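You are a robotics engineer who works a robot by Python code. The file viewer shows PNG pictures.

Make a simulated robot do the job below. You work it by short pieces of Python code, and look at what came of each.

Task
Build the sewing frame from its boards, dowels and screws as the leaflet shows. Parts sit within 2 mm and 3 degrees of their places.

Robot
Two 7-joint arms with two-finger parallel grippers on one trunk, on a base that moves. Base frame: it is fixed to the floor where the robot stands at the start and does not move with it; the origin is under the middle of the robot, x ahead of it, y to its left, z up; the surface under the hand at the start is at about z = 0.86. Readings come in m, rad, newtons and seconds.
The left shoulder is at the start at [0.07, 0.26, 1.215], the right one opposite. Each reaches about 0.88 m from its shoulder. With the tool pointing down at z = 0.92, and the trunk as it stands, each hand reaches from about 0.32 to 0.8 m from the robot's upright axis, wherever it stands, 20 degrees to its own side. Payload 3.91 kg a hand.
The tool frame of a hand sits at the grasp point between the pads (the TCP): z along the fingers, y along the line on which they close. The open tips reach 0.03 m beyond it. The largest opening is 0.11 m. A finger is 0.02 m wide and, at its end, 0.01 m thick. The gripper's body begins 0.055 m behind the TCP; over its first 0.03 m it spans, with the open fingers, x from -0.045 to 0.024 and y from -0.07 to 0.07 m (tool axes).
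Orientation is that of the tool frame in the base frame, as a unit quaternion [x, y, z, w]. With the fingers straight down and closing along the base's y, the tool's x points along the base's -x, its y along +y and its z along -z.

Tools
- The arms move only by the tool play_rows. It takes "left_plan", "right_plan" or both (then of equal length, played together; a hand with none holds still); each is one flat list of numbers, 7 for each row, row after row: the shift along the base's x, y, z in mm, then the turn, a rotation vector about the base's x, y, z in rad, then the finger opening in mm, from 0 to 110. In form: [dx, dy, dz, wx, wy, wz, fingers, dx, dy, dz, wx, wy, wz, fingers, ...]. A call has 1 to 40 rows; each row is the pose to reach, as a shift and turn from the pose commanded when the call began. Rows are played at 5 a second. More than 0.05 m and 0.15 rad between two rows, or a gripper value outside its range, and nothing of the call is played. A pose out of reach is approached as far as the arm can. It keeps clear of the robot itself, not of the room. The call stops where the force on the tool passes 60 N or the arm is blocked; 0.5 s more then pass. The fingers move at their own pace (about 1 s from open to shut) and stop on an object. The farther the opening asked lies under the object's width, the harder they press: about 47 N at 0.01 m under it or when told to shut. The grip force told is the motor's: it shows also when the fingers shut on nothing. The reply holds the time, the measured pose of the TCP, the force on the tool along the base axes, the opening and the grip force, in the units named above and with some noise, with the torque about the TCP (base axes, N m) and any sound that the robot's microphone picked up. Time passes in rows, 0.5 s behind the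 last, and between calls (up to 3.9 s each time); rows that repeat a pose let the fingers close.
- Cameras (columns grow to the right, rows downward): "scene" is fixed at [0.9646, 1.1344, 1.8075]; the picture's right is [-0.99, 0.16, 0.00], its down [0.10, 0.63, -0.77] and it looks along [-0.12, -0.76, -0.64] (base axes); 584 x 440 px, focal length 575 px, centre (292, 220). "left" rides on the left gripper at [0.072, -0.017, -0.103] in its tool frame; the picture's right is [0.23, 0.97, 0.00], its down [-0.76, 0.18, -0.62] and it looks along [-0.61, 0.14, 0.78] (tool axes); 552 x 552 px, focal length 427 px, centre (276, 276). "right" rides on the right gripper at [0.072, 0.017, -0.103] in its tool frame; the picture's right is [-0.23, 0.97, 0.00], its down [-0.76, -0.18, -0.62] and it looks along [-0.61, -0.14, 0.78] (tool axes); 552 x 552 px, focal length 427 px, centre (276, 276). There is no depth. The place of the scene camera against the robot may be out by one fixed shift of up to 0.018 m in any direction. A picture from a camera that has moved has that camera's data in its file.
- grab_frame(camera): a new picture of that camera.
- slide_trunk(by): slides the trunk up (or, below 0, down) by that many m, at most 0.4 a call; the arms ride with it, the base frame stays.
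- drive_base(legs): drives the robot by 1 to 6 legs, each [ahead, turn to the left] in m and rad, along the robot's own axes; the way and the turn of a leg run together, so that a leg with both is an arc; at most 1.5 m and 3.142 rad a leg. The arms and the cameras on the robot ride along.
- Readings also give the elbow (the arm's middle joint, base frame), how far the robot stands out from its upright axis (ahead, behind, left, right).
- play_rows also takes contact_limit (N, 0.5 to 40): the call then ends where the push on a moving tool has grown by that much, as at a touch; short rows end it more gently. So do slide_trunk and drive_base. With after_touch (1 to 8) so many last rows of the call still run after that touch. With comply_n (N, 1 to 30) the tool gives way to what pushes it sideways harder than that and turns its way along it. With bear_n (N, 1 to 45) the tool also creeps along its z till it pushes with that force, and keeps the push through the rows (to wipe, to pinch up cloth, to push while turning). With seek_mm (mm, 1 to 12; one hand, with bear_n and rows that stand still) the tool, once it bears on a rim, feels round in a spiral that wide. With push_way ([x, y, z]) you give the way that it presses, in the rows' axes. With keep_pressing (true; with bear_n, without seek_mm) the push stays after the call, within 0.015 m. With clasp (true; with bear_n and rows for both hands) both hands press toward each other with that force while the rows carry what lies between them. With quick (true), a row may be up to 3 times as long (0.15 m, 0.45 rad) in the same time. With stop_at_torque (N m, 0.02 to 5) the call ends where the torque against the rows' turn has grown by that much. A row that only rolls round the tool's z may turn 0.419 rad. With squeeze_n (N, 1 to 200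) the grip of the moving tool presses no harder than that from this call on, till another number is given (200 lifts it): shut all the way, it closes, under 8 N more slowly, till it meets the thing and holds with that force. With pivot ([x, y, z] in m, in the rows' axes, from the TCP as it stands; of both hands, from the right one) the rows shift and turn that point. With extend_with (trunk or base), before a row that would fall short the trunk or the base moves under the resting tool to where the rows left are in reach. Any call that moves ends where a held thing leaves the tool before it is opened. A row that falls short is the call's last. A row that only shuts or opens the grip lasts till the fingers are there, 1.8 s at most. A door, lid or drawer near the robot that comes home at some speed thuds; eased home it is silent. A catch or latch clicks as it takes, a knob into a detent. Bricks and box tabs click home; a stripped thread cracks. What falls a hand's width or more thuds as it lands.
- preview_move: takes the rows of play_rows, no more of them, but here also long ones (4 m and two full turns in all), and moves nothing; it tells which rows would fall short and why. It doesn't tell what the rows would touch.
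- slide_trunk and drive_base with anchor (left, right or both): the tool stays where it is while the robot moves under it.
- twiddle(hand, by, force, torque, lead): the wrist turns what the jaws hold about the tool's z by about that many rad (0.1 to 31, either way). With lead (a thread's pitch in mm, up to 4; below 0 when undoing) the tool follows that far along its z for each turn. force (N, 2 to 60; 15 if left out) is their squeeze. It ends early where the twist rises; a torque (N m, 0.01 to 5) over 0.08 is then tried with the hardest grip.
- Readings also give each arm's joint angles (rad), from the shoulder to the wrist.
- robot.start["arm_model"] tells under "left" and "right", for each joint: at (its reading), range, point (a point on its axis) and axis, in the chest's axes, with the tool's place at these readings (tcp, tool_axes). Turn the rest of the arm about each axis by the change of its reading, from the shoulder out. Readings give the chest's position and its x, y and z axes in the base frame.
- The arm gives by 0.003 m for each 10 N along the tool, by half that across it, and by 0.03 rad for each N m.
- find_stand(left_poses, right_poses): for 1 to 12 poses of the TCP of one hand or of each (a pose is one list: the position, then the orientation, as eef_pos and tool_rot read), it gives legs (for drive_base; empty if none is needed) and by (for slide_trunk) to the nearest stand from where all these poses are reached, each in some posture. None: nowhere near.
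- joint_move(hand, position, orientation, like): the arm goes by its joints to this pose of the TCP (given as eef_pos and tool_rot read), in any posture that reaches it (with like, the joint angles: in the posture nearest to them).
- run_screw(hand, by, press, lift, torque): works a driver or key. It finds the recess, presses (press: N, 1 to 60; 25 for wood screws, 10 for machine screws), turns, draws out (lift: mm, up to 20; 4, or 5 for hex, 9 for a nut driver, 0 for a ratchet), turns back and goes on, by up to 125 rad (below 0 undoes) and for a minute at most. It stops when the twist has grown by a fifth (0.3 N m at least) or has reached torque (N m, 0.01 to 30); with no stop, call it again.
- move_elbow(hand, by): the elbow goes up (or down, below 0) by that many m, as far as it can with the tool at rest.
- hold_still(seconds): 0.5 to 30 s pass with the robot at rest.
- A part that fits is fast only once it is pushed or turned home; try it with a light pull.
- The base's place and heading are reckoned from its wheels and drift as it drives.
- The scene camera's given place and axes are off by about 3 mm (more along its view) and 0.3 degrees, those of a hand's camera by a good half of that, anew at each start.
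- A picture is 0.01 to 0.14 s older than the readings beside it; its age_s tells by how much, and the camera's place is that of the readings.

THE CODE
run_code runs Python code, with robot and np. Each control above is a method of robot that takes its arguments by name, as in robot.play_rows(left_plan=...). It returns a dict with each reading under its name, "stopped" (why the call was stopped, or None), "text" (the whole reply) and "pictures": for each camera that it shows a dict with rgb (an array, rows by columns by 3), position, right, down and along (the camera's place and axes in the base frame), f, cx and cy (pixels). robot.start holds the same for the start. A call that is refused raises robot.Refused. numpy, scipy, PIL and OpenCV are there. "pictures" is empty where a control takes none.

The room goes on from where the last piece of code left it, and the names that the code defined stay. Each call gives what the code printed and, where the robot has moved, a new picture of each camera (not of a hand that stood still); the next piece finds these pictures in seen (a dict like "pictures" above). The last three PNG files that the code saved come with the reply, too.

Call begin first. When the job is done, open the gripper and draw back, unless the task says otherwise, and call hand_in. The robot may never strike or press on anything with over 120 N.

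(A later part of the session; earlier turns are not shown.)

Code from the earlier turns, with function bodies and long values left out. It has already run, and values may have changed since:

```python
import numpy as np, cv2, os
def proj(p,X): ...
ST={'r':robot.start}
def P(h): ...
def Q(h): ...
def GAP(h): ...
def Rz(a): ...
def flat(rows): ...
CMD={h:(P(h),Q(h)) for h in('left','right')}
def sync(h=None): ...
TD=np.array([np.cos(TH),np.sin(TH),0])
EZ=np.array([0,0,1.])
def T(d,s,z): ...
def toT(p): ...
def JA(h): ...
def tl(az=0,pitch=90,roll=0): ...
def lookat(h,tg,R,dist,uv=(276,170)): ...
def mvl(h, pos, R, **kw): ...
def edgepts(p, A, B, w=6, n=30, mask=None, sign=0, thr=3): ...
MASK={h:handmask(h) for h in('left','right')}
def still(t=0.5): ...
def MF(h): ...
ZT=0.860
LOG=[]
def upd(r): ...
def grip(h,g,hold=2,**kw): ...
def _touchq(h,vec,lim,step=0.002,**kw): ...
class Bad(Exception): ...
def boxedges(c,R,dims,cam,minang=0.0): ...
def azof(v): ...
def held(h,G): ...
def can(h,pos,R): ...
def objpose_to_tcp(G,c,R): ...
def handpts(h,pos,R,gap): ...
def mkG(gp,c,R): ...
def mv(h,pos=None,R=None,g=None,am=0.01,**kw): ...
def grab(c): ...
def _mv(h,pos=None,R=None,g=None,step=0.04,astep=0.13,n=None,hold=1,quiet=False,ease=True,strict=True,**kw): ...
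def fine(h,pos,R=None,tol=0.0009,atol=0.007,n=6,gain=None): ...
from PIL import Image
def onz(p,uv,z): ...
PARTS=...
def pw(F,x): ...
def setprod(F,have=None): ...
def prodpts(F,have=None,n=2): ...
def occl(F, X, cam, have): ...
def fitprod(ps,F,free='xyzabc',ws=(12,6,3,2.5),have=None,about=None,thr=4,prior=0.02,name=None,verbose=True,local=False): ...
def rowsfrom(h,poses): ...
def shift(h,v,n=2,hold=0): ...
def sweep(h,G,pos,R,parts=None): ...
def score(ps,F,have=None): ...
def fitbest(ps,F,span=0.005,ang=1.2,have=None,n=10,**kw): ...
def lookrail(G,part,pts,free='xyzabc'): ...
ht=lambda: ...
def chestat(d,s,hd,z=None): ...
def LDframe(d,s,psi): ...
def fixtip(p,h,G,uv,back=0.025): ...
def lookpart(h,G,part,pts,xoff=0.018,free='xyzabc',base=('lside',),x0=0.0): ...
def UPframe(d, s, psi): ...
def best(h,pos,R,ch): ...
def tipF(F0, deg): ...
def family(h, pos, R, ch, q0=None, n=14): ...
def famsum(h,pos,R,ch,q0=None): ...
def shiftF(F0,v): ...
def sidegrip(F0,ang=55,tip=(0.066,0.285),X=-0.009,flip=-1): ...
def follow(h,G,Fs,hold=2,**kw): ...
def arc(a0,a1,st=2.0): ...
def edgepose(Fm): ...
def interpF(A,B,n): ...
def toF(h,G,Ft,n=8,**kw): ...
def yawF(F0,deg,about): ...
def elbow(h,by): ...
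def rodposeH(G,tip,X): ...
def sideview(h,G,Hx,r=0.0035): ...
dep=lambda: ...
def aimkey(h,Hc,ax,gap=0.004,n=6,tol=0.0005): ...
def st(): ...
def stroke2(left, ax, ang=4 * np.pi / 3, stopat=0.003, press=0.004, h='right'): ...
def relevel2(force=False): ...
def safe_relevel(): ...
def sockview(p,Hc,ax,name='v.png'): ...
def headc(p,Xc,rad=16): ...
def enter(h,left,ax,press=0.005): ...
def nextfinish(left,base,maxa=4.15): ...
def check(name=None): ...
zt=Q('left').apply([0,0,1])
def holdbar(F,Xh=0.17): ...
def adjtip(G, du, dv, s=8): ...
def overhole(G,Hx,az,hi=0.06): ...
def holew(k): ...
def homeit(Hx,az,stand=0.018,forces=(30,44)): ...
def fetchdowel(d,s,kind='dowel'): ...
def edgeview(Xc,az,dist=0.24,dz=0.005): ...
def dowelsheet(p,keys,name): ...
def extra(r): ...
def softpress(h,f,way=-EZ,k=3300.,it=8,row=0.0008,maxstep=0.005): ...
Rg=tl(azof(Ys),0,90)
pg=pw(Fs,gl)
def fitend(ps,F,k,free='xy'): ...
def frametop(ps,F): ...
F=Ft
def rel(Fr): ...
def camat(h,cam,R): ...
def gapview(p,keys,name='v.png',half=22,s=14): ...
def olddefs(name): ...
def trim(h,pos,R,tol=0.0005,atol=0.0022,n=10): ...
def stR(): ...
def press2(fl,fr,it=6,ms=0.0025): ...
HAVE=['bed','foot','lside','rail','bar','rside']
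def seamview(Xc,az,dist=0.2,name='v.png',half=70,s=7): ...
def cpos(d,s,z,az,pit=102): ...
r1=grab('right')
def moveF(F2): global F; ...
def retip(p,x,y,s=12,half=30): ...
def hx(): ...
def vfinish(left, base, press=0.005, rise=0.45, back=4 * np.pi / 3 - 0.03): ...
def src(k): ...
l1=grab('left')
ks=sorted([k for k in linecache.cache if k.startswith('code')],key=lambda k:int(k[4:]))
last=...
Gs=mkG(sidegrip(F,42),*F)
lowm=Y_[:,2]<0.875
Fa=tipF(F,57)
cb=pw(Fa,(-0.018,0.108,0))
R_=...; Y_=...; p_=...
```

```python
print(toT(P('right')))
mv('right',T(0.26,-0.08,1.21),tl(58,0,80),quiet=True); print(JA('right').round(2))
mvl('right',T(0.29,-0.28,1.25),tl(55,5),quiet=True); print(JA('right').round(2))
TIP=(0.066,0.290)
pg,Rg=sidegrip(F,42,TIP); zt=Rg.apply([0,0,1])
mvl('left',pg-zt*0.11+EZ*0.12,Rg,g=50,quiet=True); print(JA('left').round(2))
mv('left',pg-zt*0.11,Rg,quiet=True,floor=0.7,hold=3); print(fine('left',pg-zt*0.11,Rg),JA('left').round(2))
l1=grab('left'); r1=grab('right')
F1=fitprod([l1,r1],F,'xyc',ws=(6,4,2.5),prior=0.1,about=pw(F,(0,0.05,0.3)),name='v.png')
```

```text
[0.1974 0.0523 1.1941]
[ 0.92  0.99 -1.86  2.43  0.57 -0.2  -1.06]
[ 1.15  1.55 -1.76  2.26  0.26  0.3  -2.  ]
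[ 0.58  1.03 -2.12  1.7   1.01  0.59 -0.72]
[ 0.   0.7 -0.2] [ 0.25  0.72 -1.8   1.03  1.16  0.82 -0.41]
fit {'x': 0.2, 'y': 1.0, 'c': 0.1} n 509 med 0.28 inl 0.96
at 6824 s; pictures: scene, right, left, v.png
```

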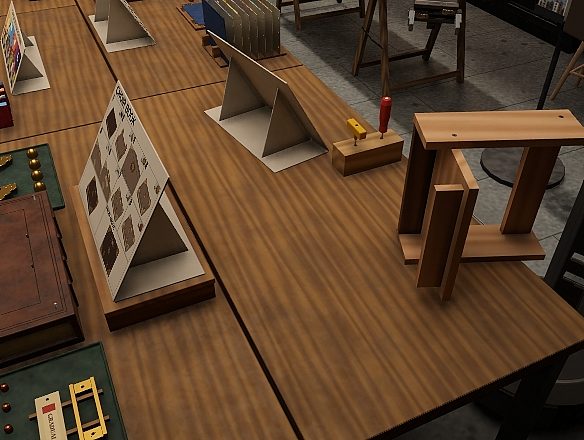

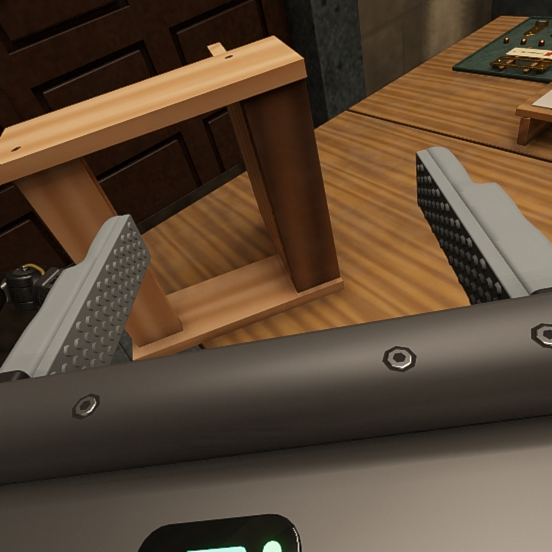

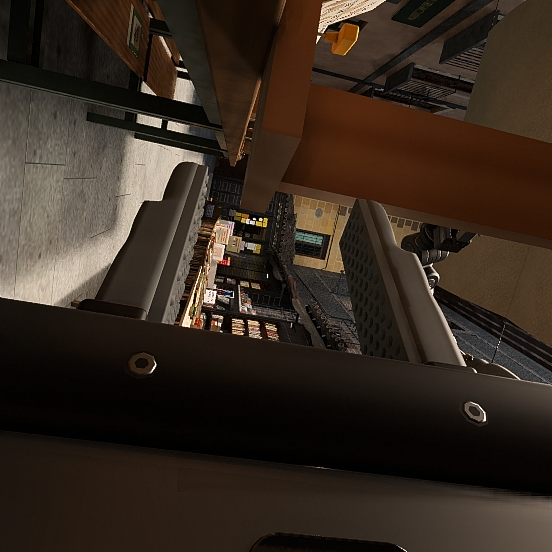

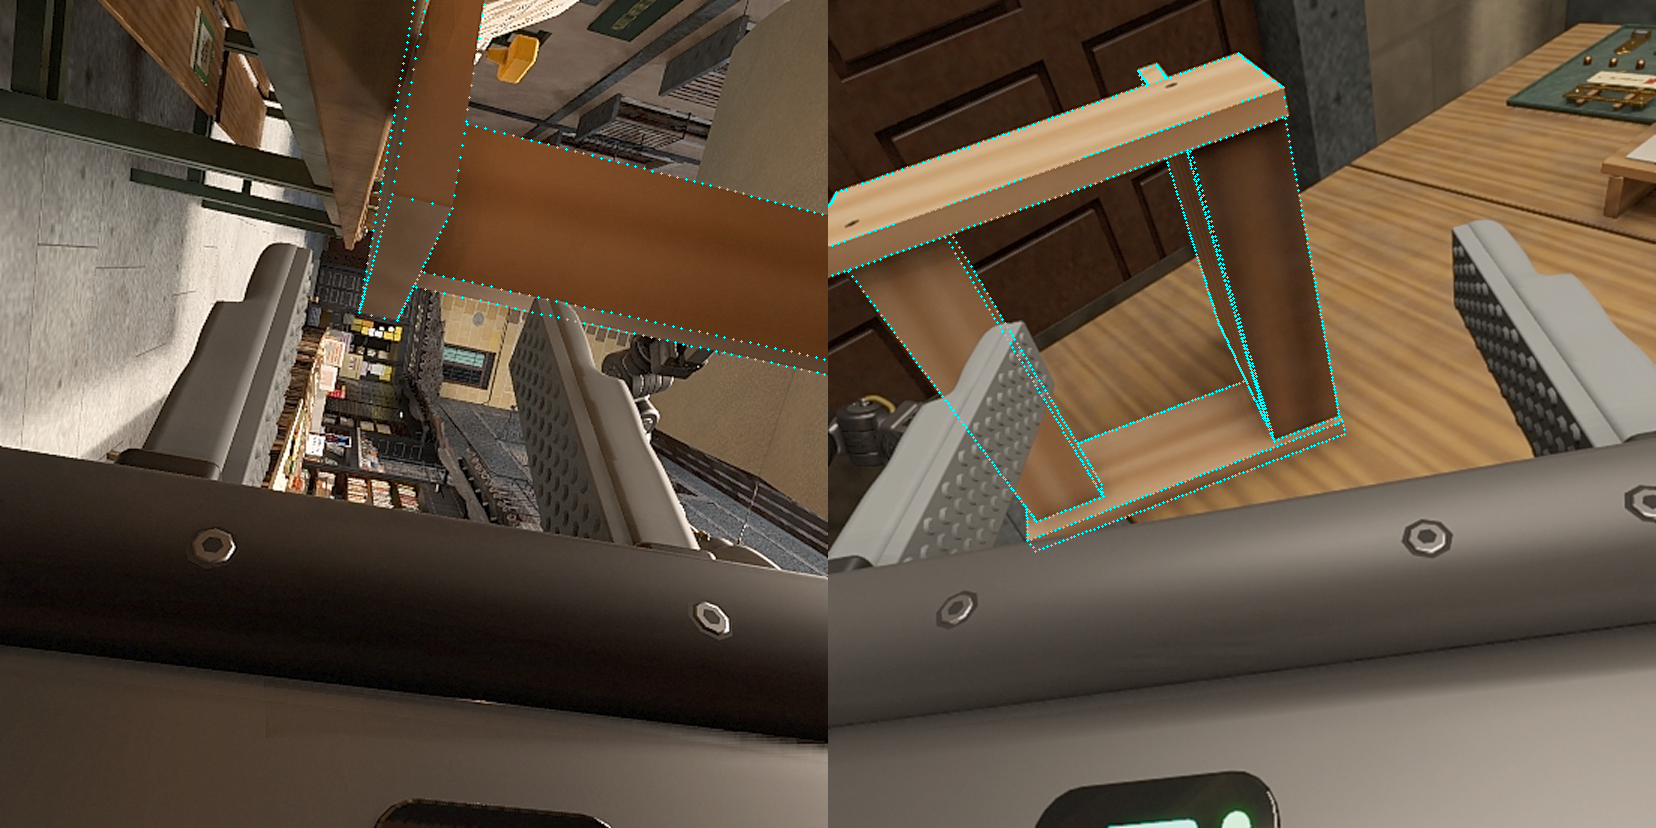

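```python
moveF(F1); pg,Rg=sidegrip(F,42,TIP); zt=Rg.apply([0,0,1])
r=_touchq('left',pg-CMD['left'][0],4,step=0.004); still(); print(r['stopped'],MF('left').round(1),(toT(P('left')-pg)*1000).round(1))
assert not r['stopped']
print(fine('left',pg,Rg,tol=0.0008,atol=0.005), MF('left').round(1))
print(grip('left',0,hold=4)); still(); sync('left'); print(MF('left').round(1),toT(ST['r']['left_wrist_torque']).round(2),GAP('left'),ST['r']['left_grasp_force'])
Gs=mkG((P('left'),Q('left')),*F); F0=F
```

```text
None [-0.7 -0.3  0.3] [0.4 0.4 1.5]
[ 0.5 -0.7 -0.6] [-0.4 -0.6  0.1]
0.0179
[-0.5  0.6  2.5] [0.09 0.06 0.  ] 0.0179 47.4
at 6840 s; pictures: scene, left
```

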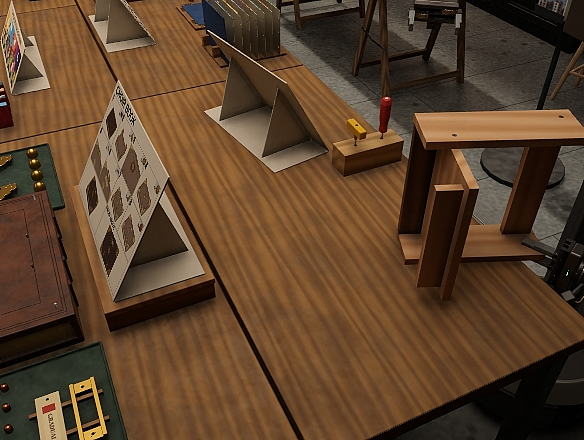

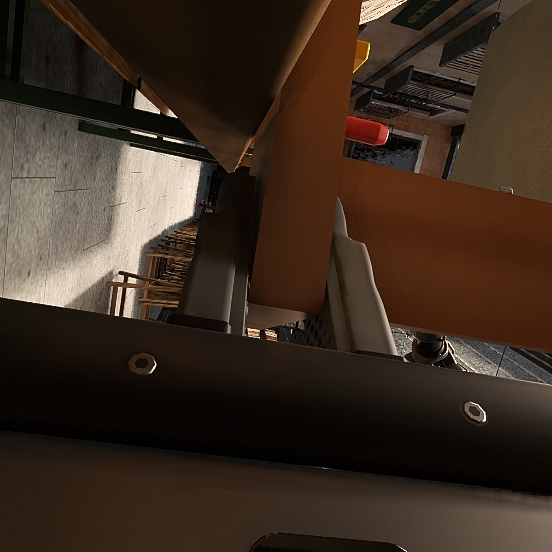

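```python
follow('left',Gs,[tipF(F0,a) for a in [0.5,1.5,3,5,7,9,11,13,15,17,18.5,19.5,20]])
Fm,Fe_,a_=check()
follow('left',Gs,[tipF(F0,a) for a in arc(20,40)])
Fm,Fe_,a_=check('v.png')
```

```text
stop None  | err [1.1 0.9 0.6] [ 0.   0.1 -0.1] F [-0.2  0.1 -4.6] T [-0.04  0.14 -0.01] gap 0.0179 J [ 0.84  0.87 -2.14  1.83  0.65  0.13 -0.52]
fit {'x': -0.7, 'y': -0.3, 'z': -0.1, 'a': -0.0, 'b': -0.1, 'c': -0.2} n 377 med 0.12 inl 0.98
corners [0.5165 0.0021 0.8597] [0.5557 0.1076 0.86  ] az 69.6 tilt 20.0
stop None  | err [0.6 1.2 0.3] [ 0.1  0.1 -0.3] F [ 2.4 -0.3 -0.4] T [0.06 0.24 0.05] gap 0.0179 J [ 1.28  0.91 -2.12  2.06  0.14 -0.11 -0.  ]
fit {'x': -0.2, 'y': -0.2, 'z': -0.0, 'a': 0.0, 'b': 0.1, 'c': -0.1} n 339 med 0.18 inl 0.96
corners [0.5154 0.0027 0.8594] [0.5547 0.1081 0.8596] az 69.6 tilt 40.2
at 6847 s; pictures: scene, left, v.png
```

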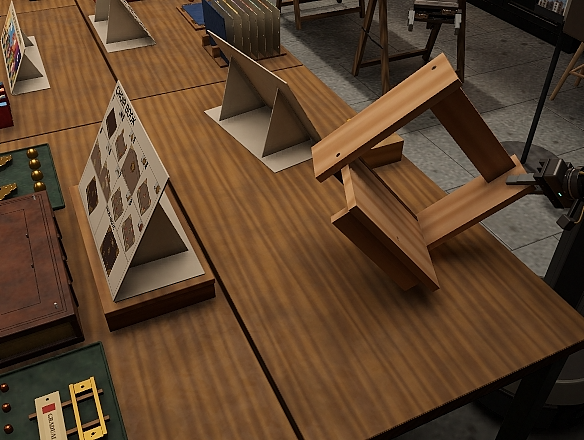

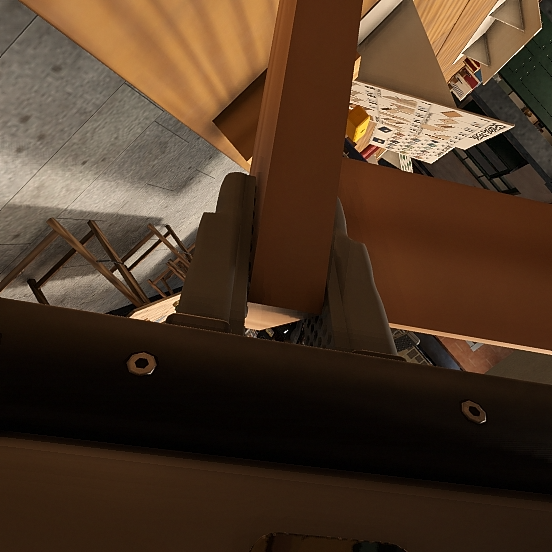

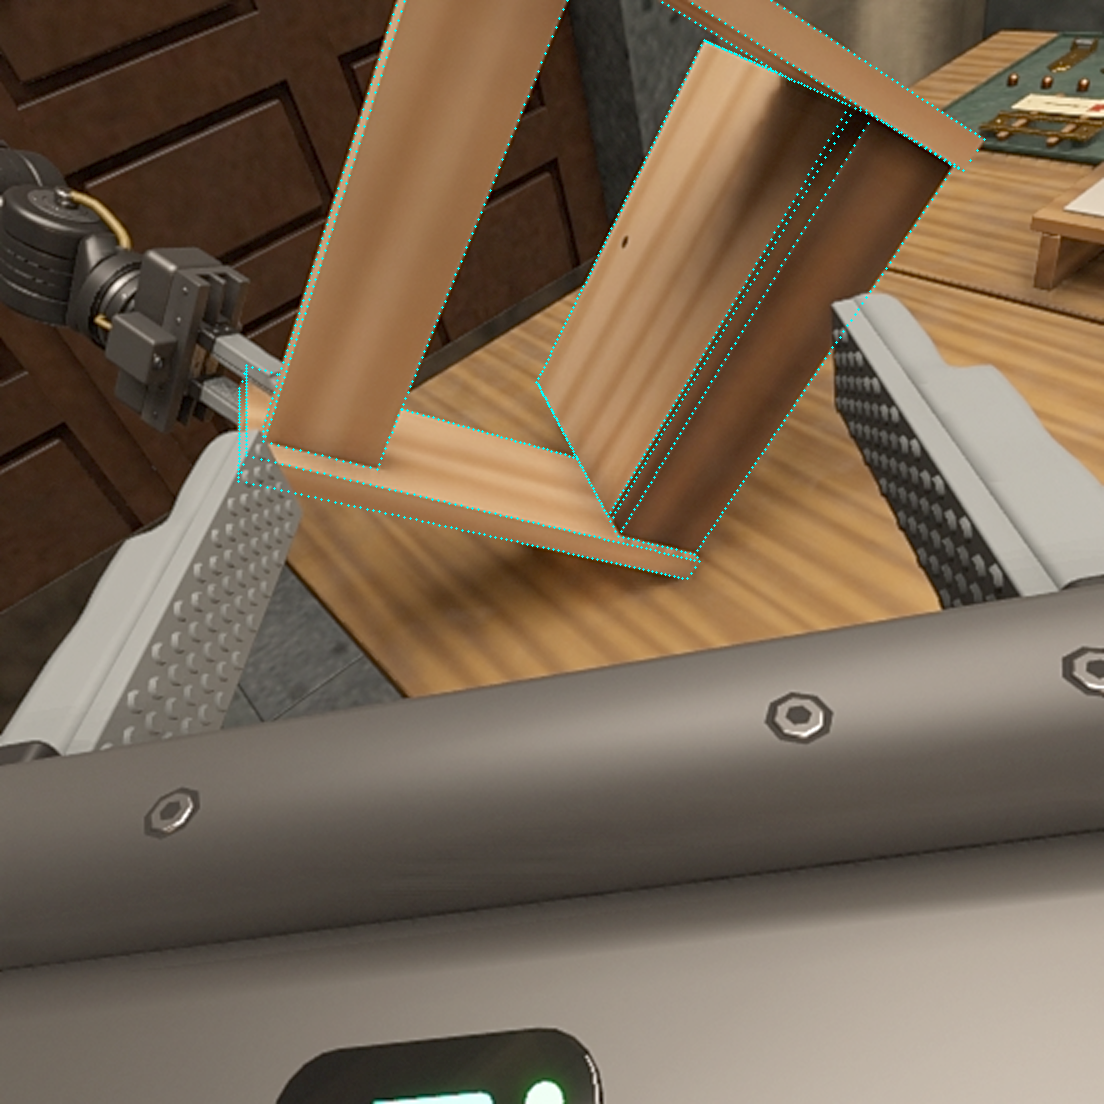

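```python
r1=grab('right'); print('plinth foot',toT(onz(r1,np.array([1045,288])/2,ZT)),'seam',toT(onz(r1,np.array([892,272])/2,ZT)),toT(onz(r1,np.array([1100,322])/2,ZT)))
follow('left',Gs,[tipF(F0,a) for a in arc(40,54)])
Fa=tipF(F0,54); cb=pw(Fa,(-0.018,0.108,0))
follow('left',Gs,[yawF(Fa,a,cb) for a in arc(0,20,2.0)])
Fm,Fe_,a_=check()
Fb_=yawF(Fa,20,cb); Xh=Rz(azof(Fb_[1].apply([0,1,0]))-90).apply(TD)
follow('left',Gs,[shiftF(Fb_,-Xh*x) for x in arc(0,0.06,0.004)])
Fm,Fe_,a_=check('v.png')
```

```text
plinth foot [0.9963 0.0238 0.86  ] seam [0.9564 0.1639 0.86  ] [ 0.9673 -0.0447  0.86  ]
stop None  | err [2.  0.7 1.5] [ 0.2  0.3 -0.5] F [3.2 0.5 2.8] T [ 0.14  0.4  -0.04] gap 0.0179 J [ 1.53  0.79 -2.06  1.96 -0.2   0.03  0.45]
stop None  | err [-0.4  2.7  4.2] [ 0.2  0.8 -0.6] F [-1.1  1.6  7.8] T [0.31 0.65 0.03] gap 0.0179 J [ 1.46  0.64 -2.01  2.1  -0.18 -0.54  0.74]
fit {'x': -0.9, 'y': -1.5, 'z': -1.4, 'a': -0.1, 'b': 0.3, 'c': 0.2} n 341 med 0.34 inl 0.89
corners [ 0.5473 -0.0048  0.8592] [0.5485 0.1077 0.8593] az 89.4 tilt 55.1
stop None  | err [ 6.5  1.7 -0.6] [ 0.2 -0.4  0.3] F [ 8.2  0.8 -2.7] T [ 0.18 -0.13  0.17] gap 0.0179 J [ 1.4   0.66 -2.02  2.28 -0.13 -0.74  0.67]
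fit {'x': -0.7, 'y': -2.2, 'z': -0.5, 'a': -0.1, 'b': -0.0, 'c': 0.2} n 359 med 0.24 inl 0.96
corners [ 0.5011 -0.0041  0.8593] [0.5009 0.1084 0.8594] az 90.1 tilt 53.7
at 6858 s; pictures: scene, left, v.png
```

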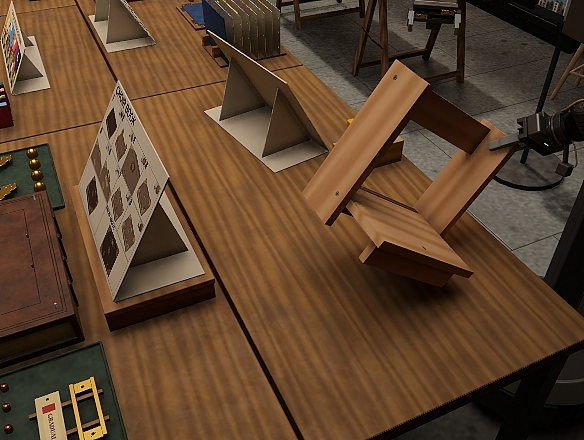

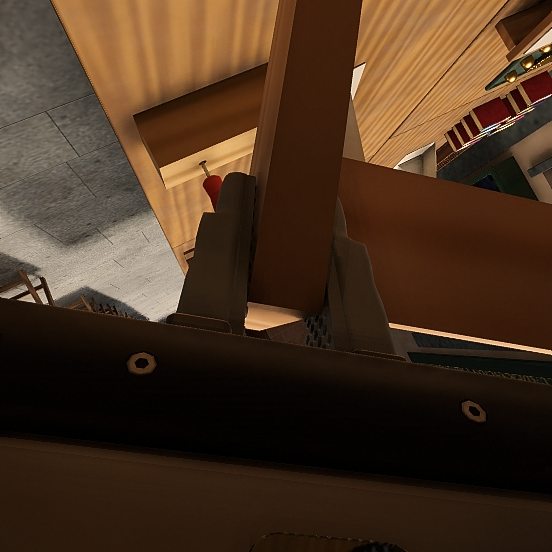

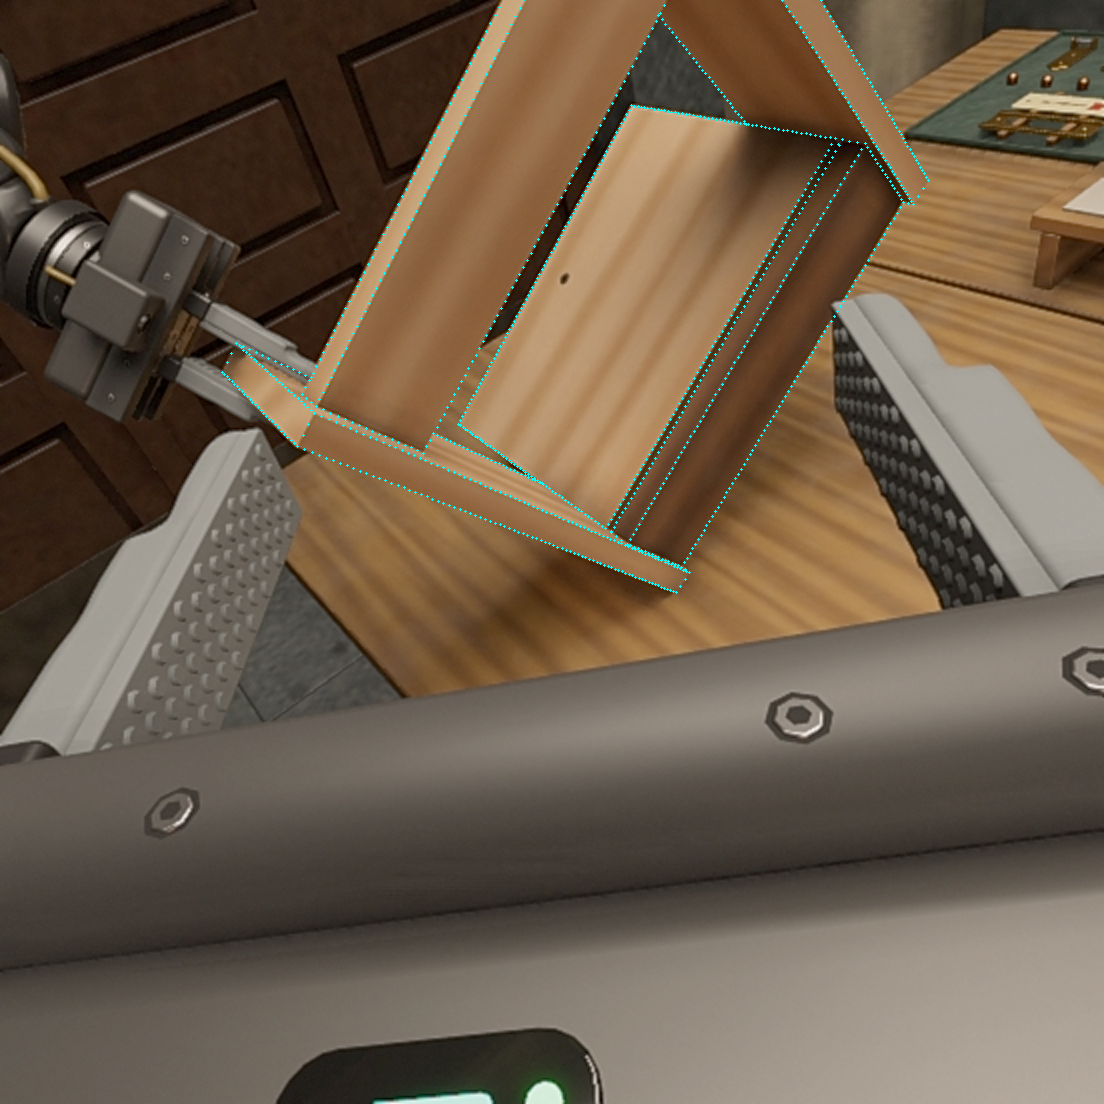

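```python
F0,a=edgepose(held('left',Gs)); Yv=F0[1].apply([0,1,0]); dr=0.0; dy=0.0
def lower(a1,fdes):
    global a,dr,dy
    u=tipF(F0,a)[1].apply([0,0,1]); f=MF('left'); dr1=dr-np.clip(0.00028*(fdes-f@u),-0.002,0.002); dy1=dy+0.00015*(f@Yv)
    Fs=[]
    for k in (0.2,0.5,0.8,1.0):
        Fx=tipF(F0,a+(a1-a)*k); Fs.append(shiftF(Fx,Fx[1].apply([0,0,1])*(dr+(dr1-dr)*k)+Yv*(dy+(dy1-dy)*k)))
    ps=[objpose_to_tcp(Gs,*Fx) for Fx in Fs]; rows=rowsfrom('left',ps+[ps[-1]]*3)
    assert robot.preview_move(left_plan=flat(rows))['text'].startswith('every row')
    r=upd(robot.play_rows(left_plan=flat(rows))); CMD['left']=ps[-1]; a,dr,dy=a1,dr1,dy1
    Fh=held('left',Gs); f=Fh[1].inv().apply(MF('left')); tq=Fh[1].inv().apply(r['left_wrist_torque'])
    print('a %.1f dr %.1f dy %.1f'%(a,dr*1000,dy*1000),'f',f.round(1),'tq',tq.round(2),'gap',GAP('left'),'tilt %.1f'%np.degrees(np.arctan2(Fh[1].apply([0,0,1])[2],Fh[1].apply([1,0,0])[2])),'edge',toT(pw(Fh,(-0.018,0.056,0))).round(4),r['stopped'])
    if r['stopped'] or GAP('left')>0.019 or abs(tq[1])>1.3: raise Bad('look')
for a1 in (56,59,62,65,68,71,74):
    lower(a1,1+13*np.clip((a1-54)/18,0,1))
Fm,Fe_,a_=check('v.png')
```

```text
corners [ 0.5011 -0.0014  0.8599] [0.5012 0.1111 0.8604] az 90.0 tilt 53.7
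a 56.0 dr -2.0 dy 0.1 f [ 5.  -0.7  6.6] tq [ 0.09  0.32 -0.3 ] gap 0.0179 tilt 56.3 edge [0.5006 0.0541 0.8608] None
a 59.0 dr -1.4 dy 0.0 f [ 5.7 -0.7  2.9] tq [ 0.13  0.41 -0.34] gap 0.0179 tilt 59.5 edge [0.501  0.0548 0.8602] None
a 62.0 dr -2.5 dy -0.1 f [ 5.8 -0.2  6.3] tq [ 0.1   0.55 -0.28] gap 0.0179 tilt 62.8 edge [0.4994 0.0539 0.8605] None
a 65.0 dr -3.3 dy -0.1 f [ 6.4 -1.7  5.9] tq [ 0.01  0.46 -0.33] gap 0.0179 tilt 65.3 edge [0.5003 0.0554 0.861 ] None
a 68.0 dr -4.8 dy -0.4 f [ 7.4 -1.4 10.1] tq [ 0.11  0.54 -0.32] gap 0.0179 tilt 68.5 edge [0.5007 0.0533 0.8607] None
a 71.0 dr -5.7 dy -0.6 f [ 8.   1.1 13. ] tq [ 0.16  0.57 -0.37] gap 0.0179 tilt 71.6 edge [0.5013 0.0544 0.8607] None
a 74.0 dr -6.0 dy -0.4 f [ 8.4 -1.7 10.8] tq [ 0.13  0.75 -0.3 ] gap 0.0179 tilt 74.6 edge [0.5009 0.0531 0.8613] None
fit {'x': -0.4, 'y': -0.6, 'z': -2.1, 'a': 0.1, 'b': 0.1, 'c': 0.3} n 299 med 0.19 inl 0.97
corners [ 0.4997 -0.0038  0.859 ] [0.4999 0.1087 0.8588] az 89.9 tilt 74.9
at 6869 s; pictures: scene, left, v.png
```

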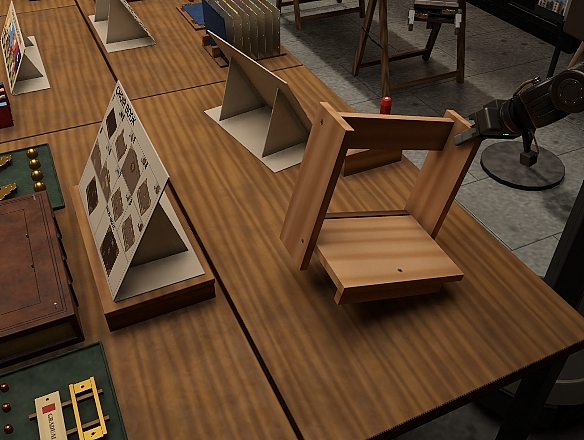

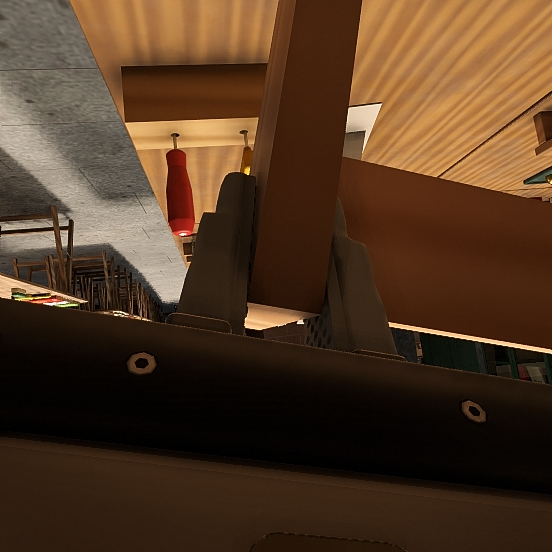

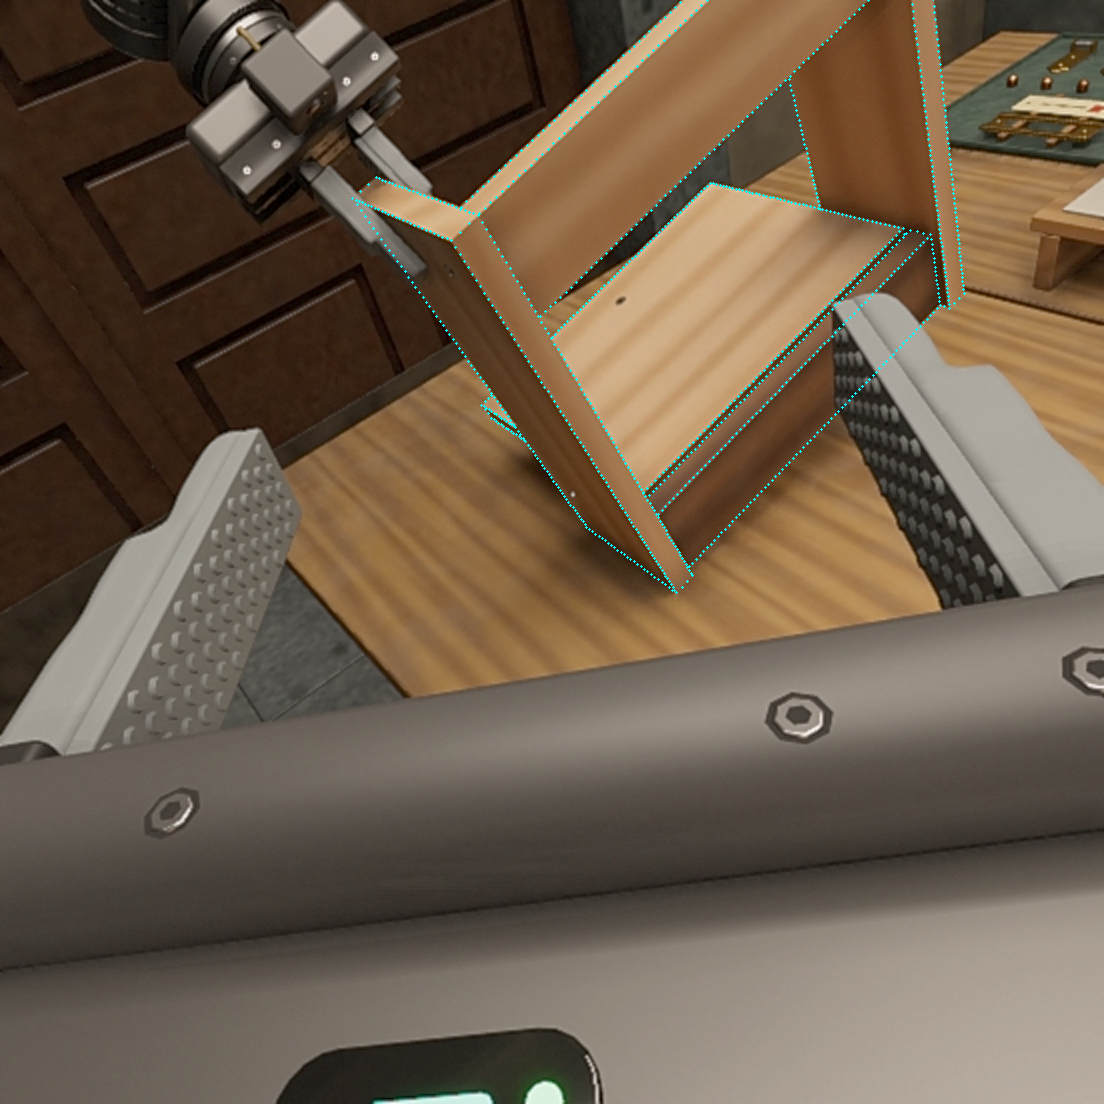

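```python
for a1 in (76,78.5,81,83,85,86.5,87.7,88.6):
    lower(a1,17)
for a1 in (89.2,89.7,90.1,90.5,90.9):
    if held('left',Gs)[1].inv().apply(MF('left'))[0]<2: break
    lower(a1,10)
Fm,Fe_,a_=check('v.png')
```

```text
a 76.0 dr -7.9 dy -0.6 f [ 8.7 -0.8 13.5] tq [ 0.22  0.71 -0.27] gap 0.0179 tilt 76.6 edge [0.502  0.0525 0.8601] None
a 78.5 dr -8.9 dy -0.7 f [ 9.1  0.2 18.1] tq [ 0.2   0.72 -0.38] gap 0.0179 tilt 79.1 edge [0.5016 0.0536 0.8617] None
a 81.0 dr -8.6 dy -0.7 f [ 9.6 -1.5 15.1] tq [ 0.31  0.78 -0.21] gap 0.0179 tilt 81.9 edge [0.5007 0.056  0.8613] None
a 83.0 dr -9.2 dy -1.0 f [ 9.3 -0.9 15.6] tq [ 0.25  0.84 -0.16] gap 0.0179 tilt 83.8 edge [0.5016 0.0533 0.8611] None
a 85.0 dr -9.6 dy -1.1 f [10.5  0.1 19.1] tq [ 0.37  0.73 -0.16] gap 0.0179 tilt 85.8 edge [0.5014 0.0536 0.8612] None
a 86.5 dr -9.0 dy -1.1 f [10.8 -1.  16.6] tq [ 0.31  0.75 -0.21] gap 0.0179 tilt 87.4 edge [0.5015 0.0527 0.8617] None
a 87.7 dr -9.2 dy -1.2 f [ 9.7 -1.7 17.1] tq [ 0.3   0.84 -0.19] gap 0.0179 tilt 88.4 edge [0.5011 0.0544 0.8609] None
a 88.6 dr -9.2 dy -1.5 f [ 8.8 -1.7 17. ] tq [ 0.27  0.67 -0.16] gap 0.0179 tilt 89.1 edge [0.5016 0.0533 0.8607] None
a 89.2 dr -7.3 dy -1.8 f [ 6.9 -1.3 11.6] tq [0.17 0.27 0.05] gap 0.0179 tilt 89.7 edge [0.4999 0.0538 0.8607] None
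a 89.7 dr -6.8 dy -2.0 f [ 3.1 -2.2 11. ] tq [ 0.46  0.26 -0.02] gap 0.0179 tilt 89.8 edge [0.4993 0.0529 0.8608] None
a 90.1 dr -6.6 dy -2.3 f [-1.  -1.9 11.3] tq [0.29 0.07 0.02] gap 0.0179 tilt 89.9 edge [0.4991 0.053  0.8608] None
fit {'x': 1.4, 'y': -1.8, 'z': -1.4, 'a': 0.2, 'b': 0.2, 'c': 0.2} n 274 med 0.18 inl 0.99
corners [ 0.4994 -0.0037  0.8592] [0.4998 0.1088 0.8596] az 89.8 tilt 90.1
at 6886 s; pictures: scene, left, v.png
```

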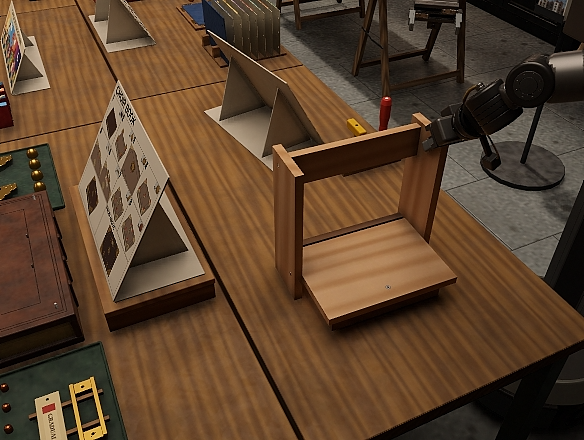

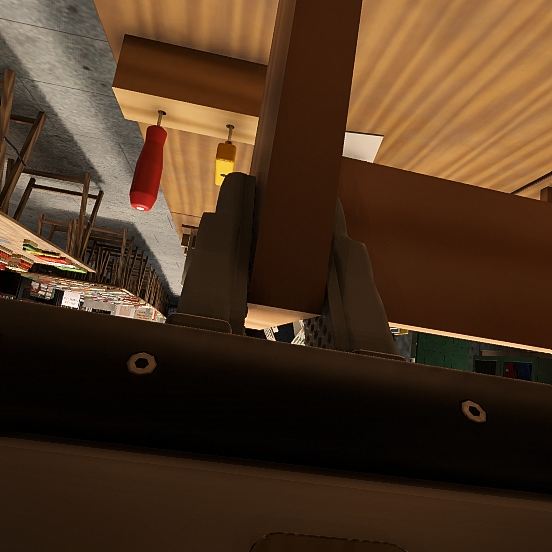

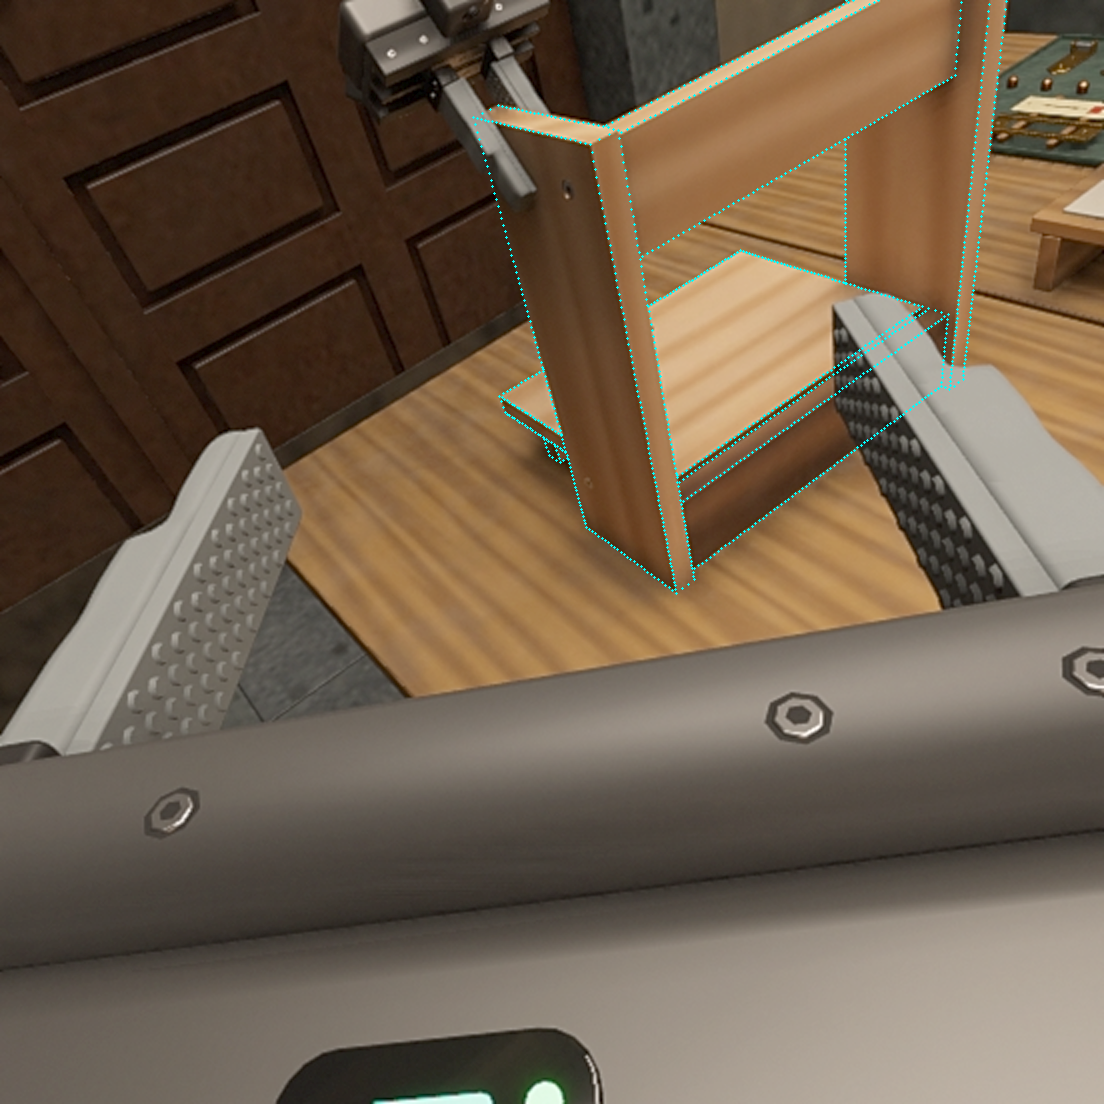

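```python
for i in range(3):
    f=MF('left')
    if np.linalg.norm(f)<3: break
    shift('left',f*0.00033,n=2,hold=3); print(MF('left').round(1))
still(); sync('left'); grip('left',30,hold=1); grip('left',56,hold=1); still(); sync('left'); print(MF('left').round(1))
zt=Q('left').apply([0,0,1]); _mv('left',CMD['left'][0]-zt*0.10,step=0.02,quiet=True,hold=2)
t=toT(pw(Fm,(-0.018,0.029,0))); F=UPframe(t[0],t[1],azof(Fm[1].apply([1,0,0]))); setprod(F)
r1=grab('right')
mvl('left',T(0.45,0.33,1.25),tl(-35,10),g=105,quiet=True,hold=3); print(JA('left').round(2)); l1=grab('left')
F=fitprod([l1,r1],F,'xyc',ws=(8,5,2.5),prior=0.1,name='v.png'); setprod(F)
```

```text
[ 0.1 -1.4  3. ]
[-2. -1.  2.]
[-2.6 -1.4  2.1]
[ 0.2 -0.7  0.1]
[ 1.61  1.27 -2.16  2.12  0.37 -0.23 -1.8 ]
fit {'x': 0.3, 'y': 0.7, 'c': 0.0} n 646 med 0.43 inl 0.93
at 6902 s; pictures: scene, left, v.png
```

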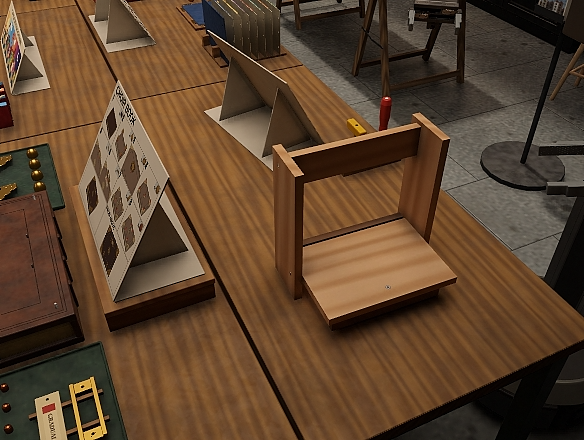

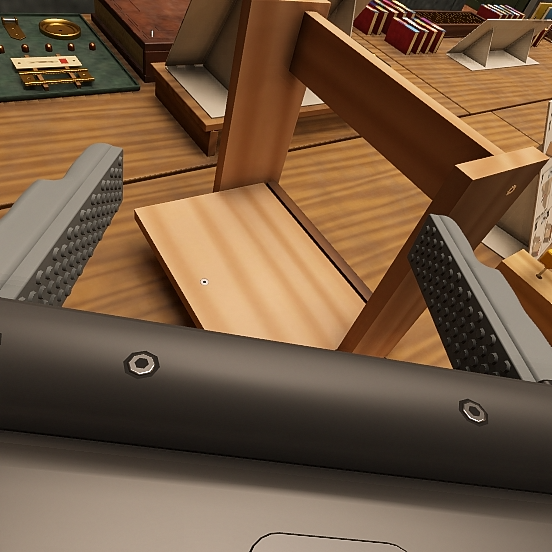

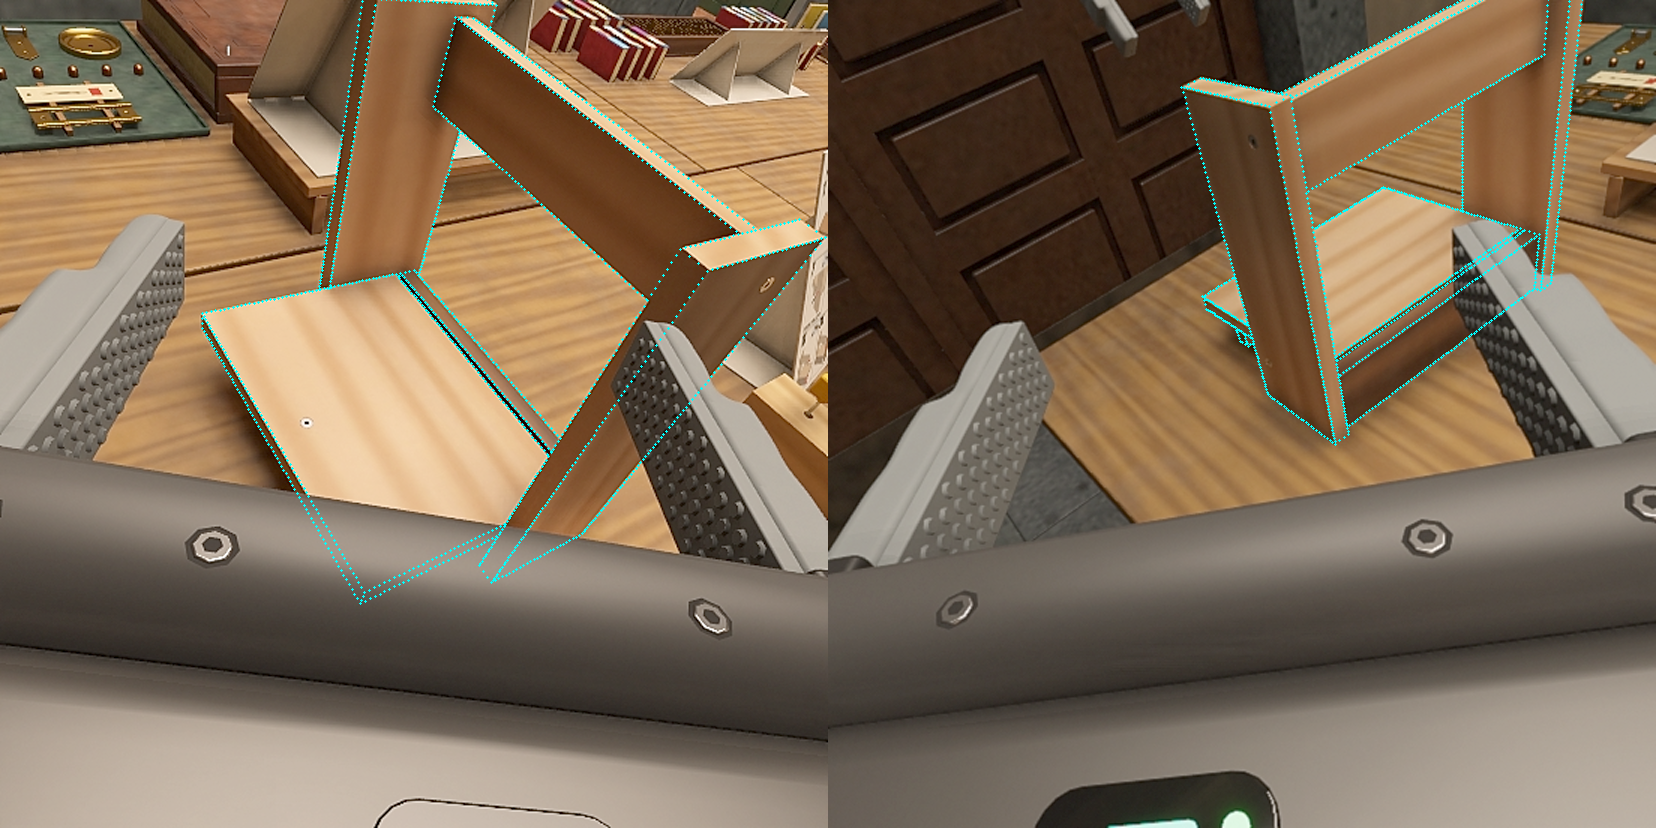

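```python
def partcheck(p):
    Fp=fitprod([p],F,'xyzabc',ws=(4,2.5),prior=0.05,local=True,verbose=False); out={}
    for k in HAVE:
        c=np.array(PARTS[k][0]); dm=np.array(PARTS[k][1]); res=[]
        for a_,b_ in boxedges(pw(Fp,c),Fp[1],dm,p['position']):
            A,B=pw(Fp,c+a_*dm/2),pw(Fp,c+b_*dm/2)
            if min((A-p['position'])@p['along'],(B-p['position'])@p['along'])<0.05: continue
            ua,ub=proj(p,A),proj(p,B); L=np.linalg.norm(ua-ub)
            if L<15: continue
            try: E=edgepts(p,A,B,3.5,n=int(np.clip(L/6,5,40)),mask=MASK.get(p['cam']),thr=5)
            except Exception: continue
            if len(E): E=E[~occl(Fp,A+E[:,3:4]*(B-A),p['position'],HAVE)]
            if len(E)<5: continue
            t=(ub-ua)/L; e=np.median((E[:,:2]-ua)@[-t[1],t[0]]); z=(0.5*(A+B)-p['position'])@p['along']; res.append(round(float(e*z/427*1000),1))
        out[k]=res
    return out
for p in (l1,r1): print(partcheck(p))
import os; print(sorted(os.listdir('.'))[:80])
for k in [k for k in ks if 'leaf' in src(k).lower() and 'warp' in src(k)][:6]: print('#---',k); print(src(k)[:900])
```

```text
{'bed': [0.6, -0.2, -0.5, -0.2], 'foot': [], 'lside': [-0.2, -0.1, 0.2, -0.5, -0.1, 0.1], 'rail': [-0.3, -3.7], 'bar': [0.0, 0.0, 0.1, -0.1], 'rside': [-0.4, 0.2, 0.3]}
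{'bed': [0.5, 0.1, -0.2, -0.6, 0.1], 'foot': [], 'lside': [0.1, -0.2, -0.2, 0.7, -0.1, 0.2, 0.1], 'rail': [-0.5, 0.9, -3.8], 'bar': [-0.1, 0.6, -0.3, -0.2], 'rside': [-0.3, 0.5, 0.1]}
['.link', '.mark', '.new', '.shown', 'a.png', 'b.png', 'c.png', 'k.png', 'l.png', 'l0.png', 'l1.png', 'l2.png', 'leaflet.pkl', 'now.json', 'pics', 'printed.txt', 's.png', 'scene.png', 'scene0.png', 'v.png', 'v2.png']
at 6902 s; pictures: none, as the robot has not moved
```

View /tmp

```text
4.0K	/tmp
```

```python
print(os.getcwd())
for n in ('l.png','l0.png','l1.png','l2.png'): print(n,Image.open(n).size)
Image.open('l.png').save('a.png')
mvl('right',T(0.42,-0.15,1.33),tl(20,55),quiet=True); print(JA('right').round(2))
Xc=pw(F,(0.15,0.02,0.07)); R=tl(60,62); pos=lookat('right',Xc,R,0.36,(276,130)); print(toT(pos),can('right',pos,R))
```

```text
/workdir/runs/start0
l.png (552, 552)
l0.png (1187, 1062)
l1.png (1187, 1062)
l2.png (1187, 1062)
[ 2.04  0.62 -1.71  2.11 -1.23 -0.16 -0.43]
[ 0.6419 -0.0495  1.16  ] (True, 'every row is in reach')
at 6905 s; pictures: scene, right, a.png
```

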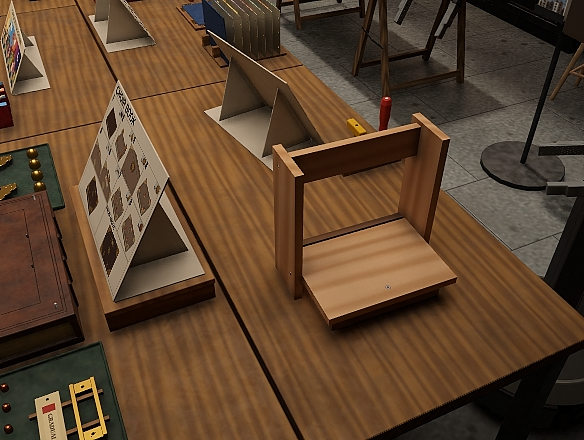

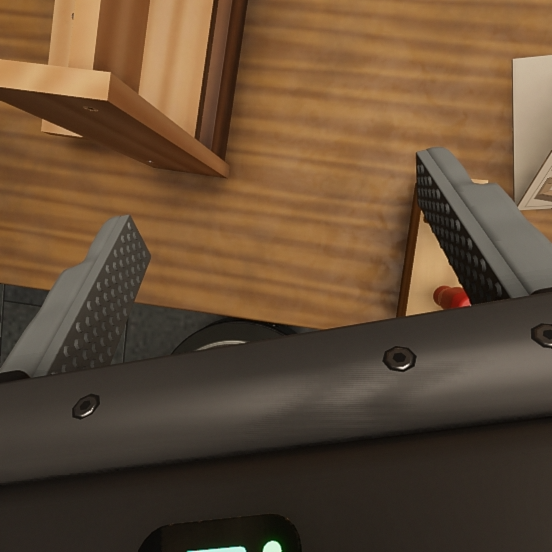

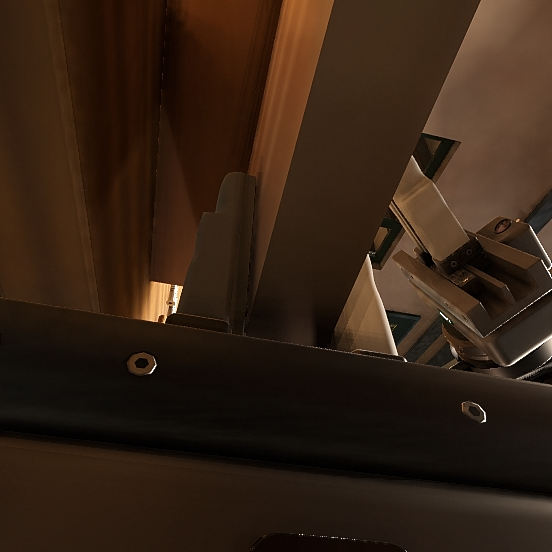

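```python
for n,m in (('l0.png','a.png'),('l1.png','b.png'),('l2.png','c.png')): Image.open(n).save(m)
```

```text
at 6905 s; pictures: a.png, b.png, c.png
```

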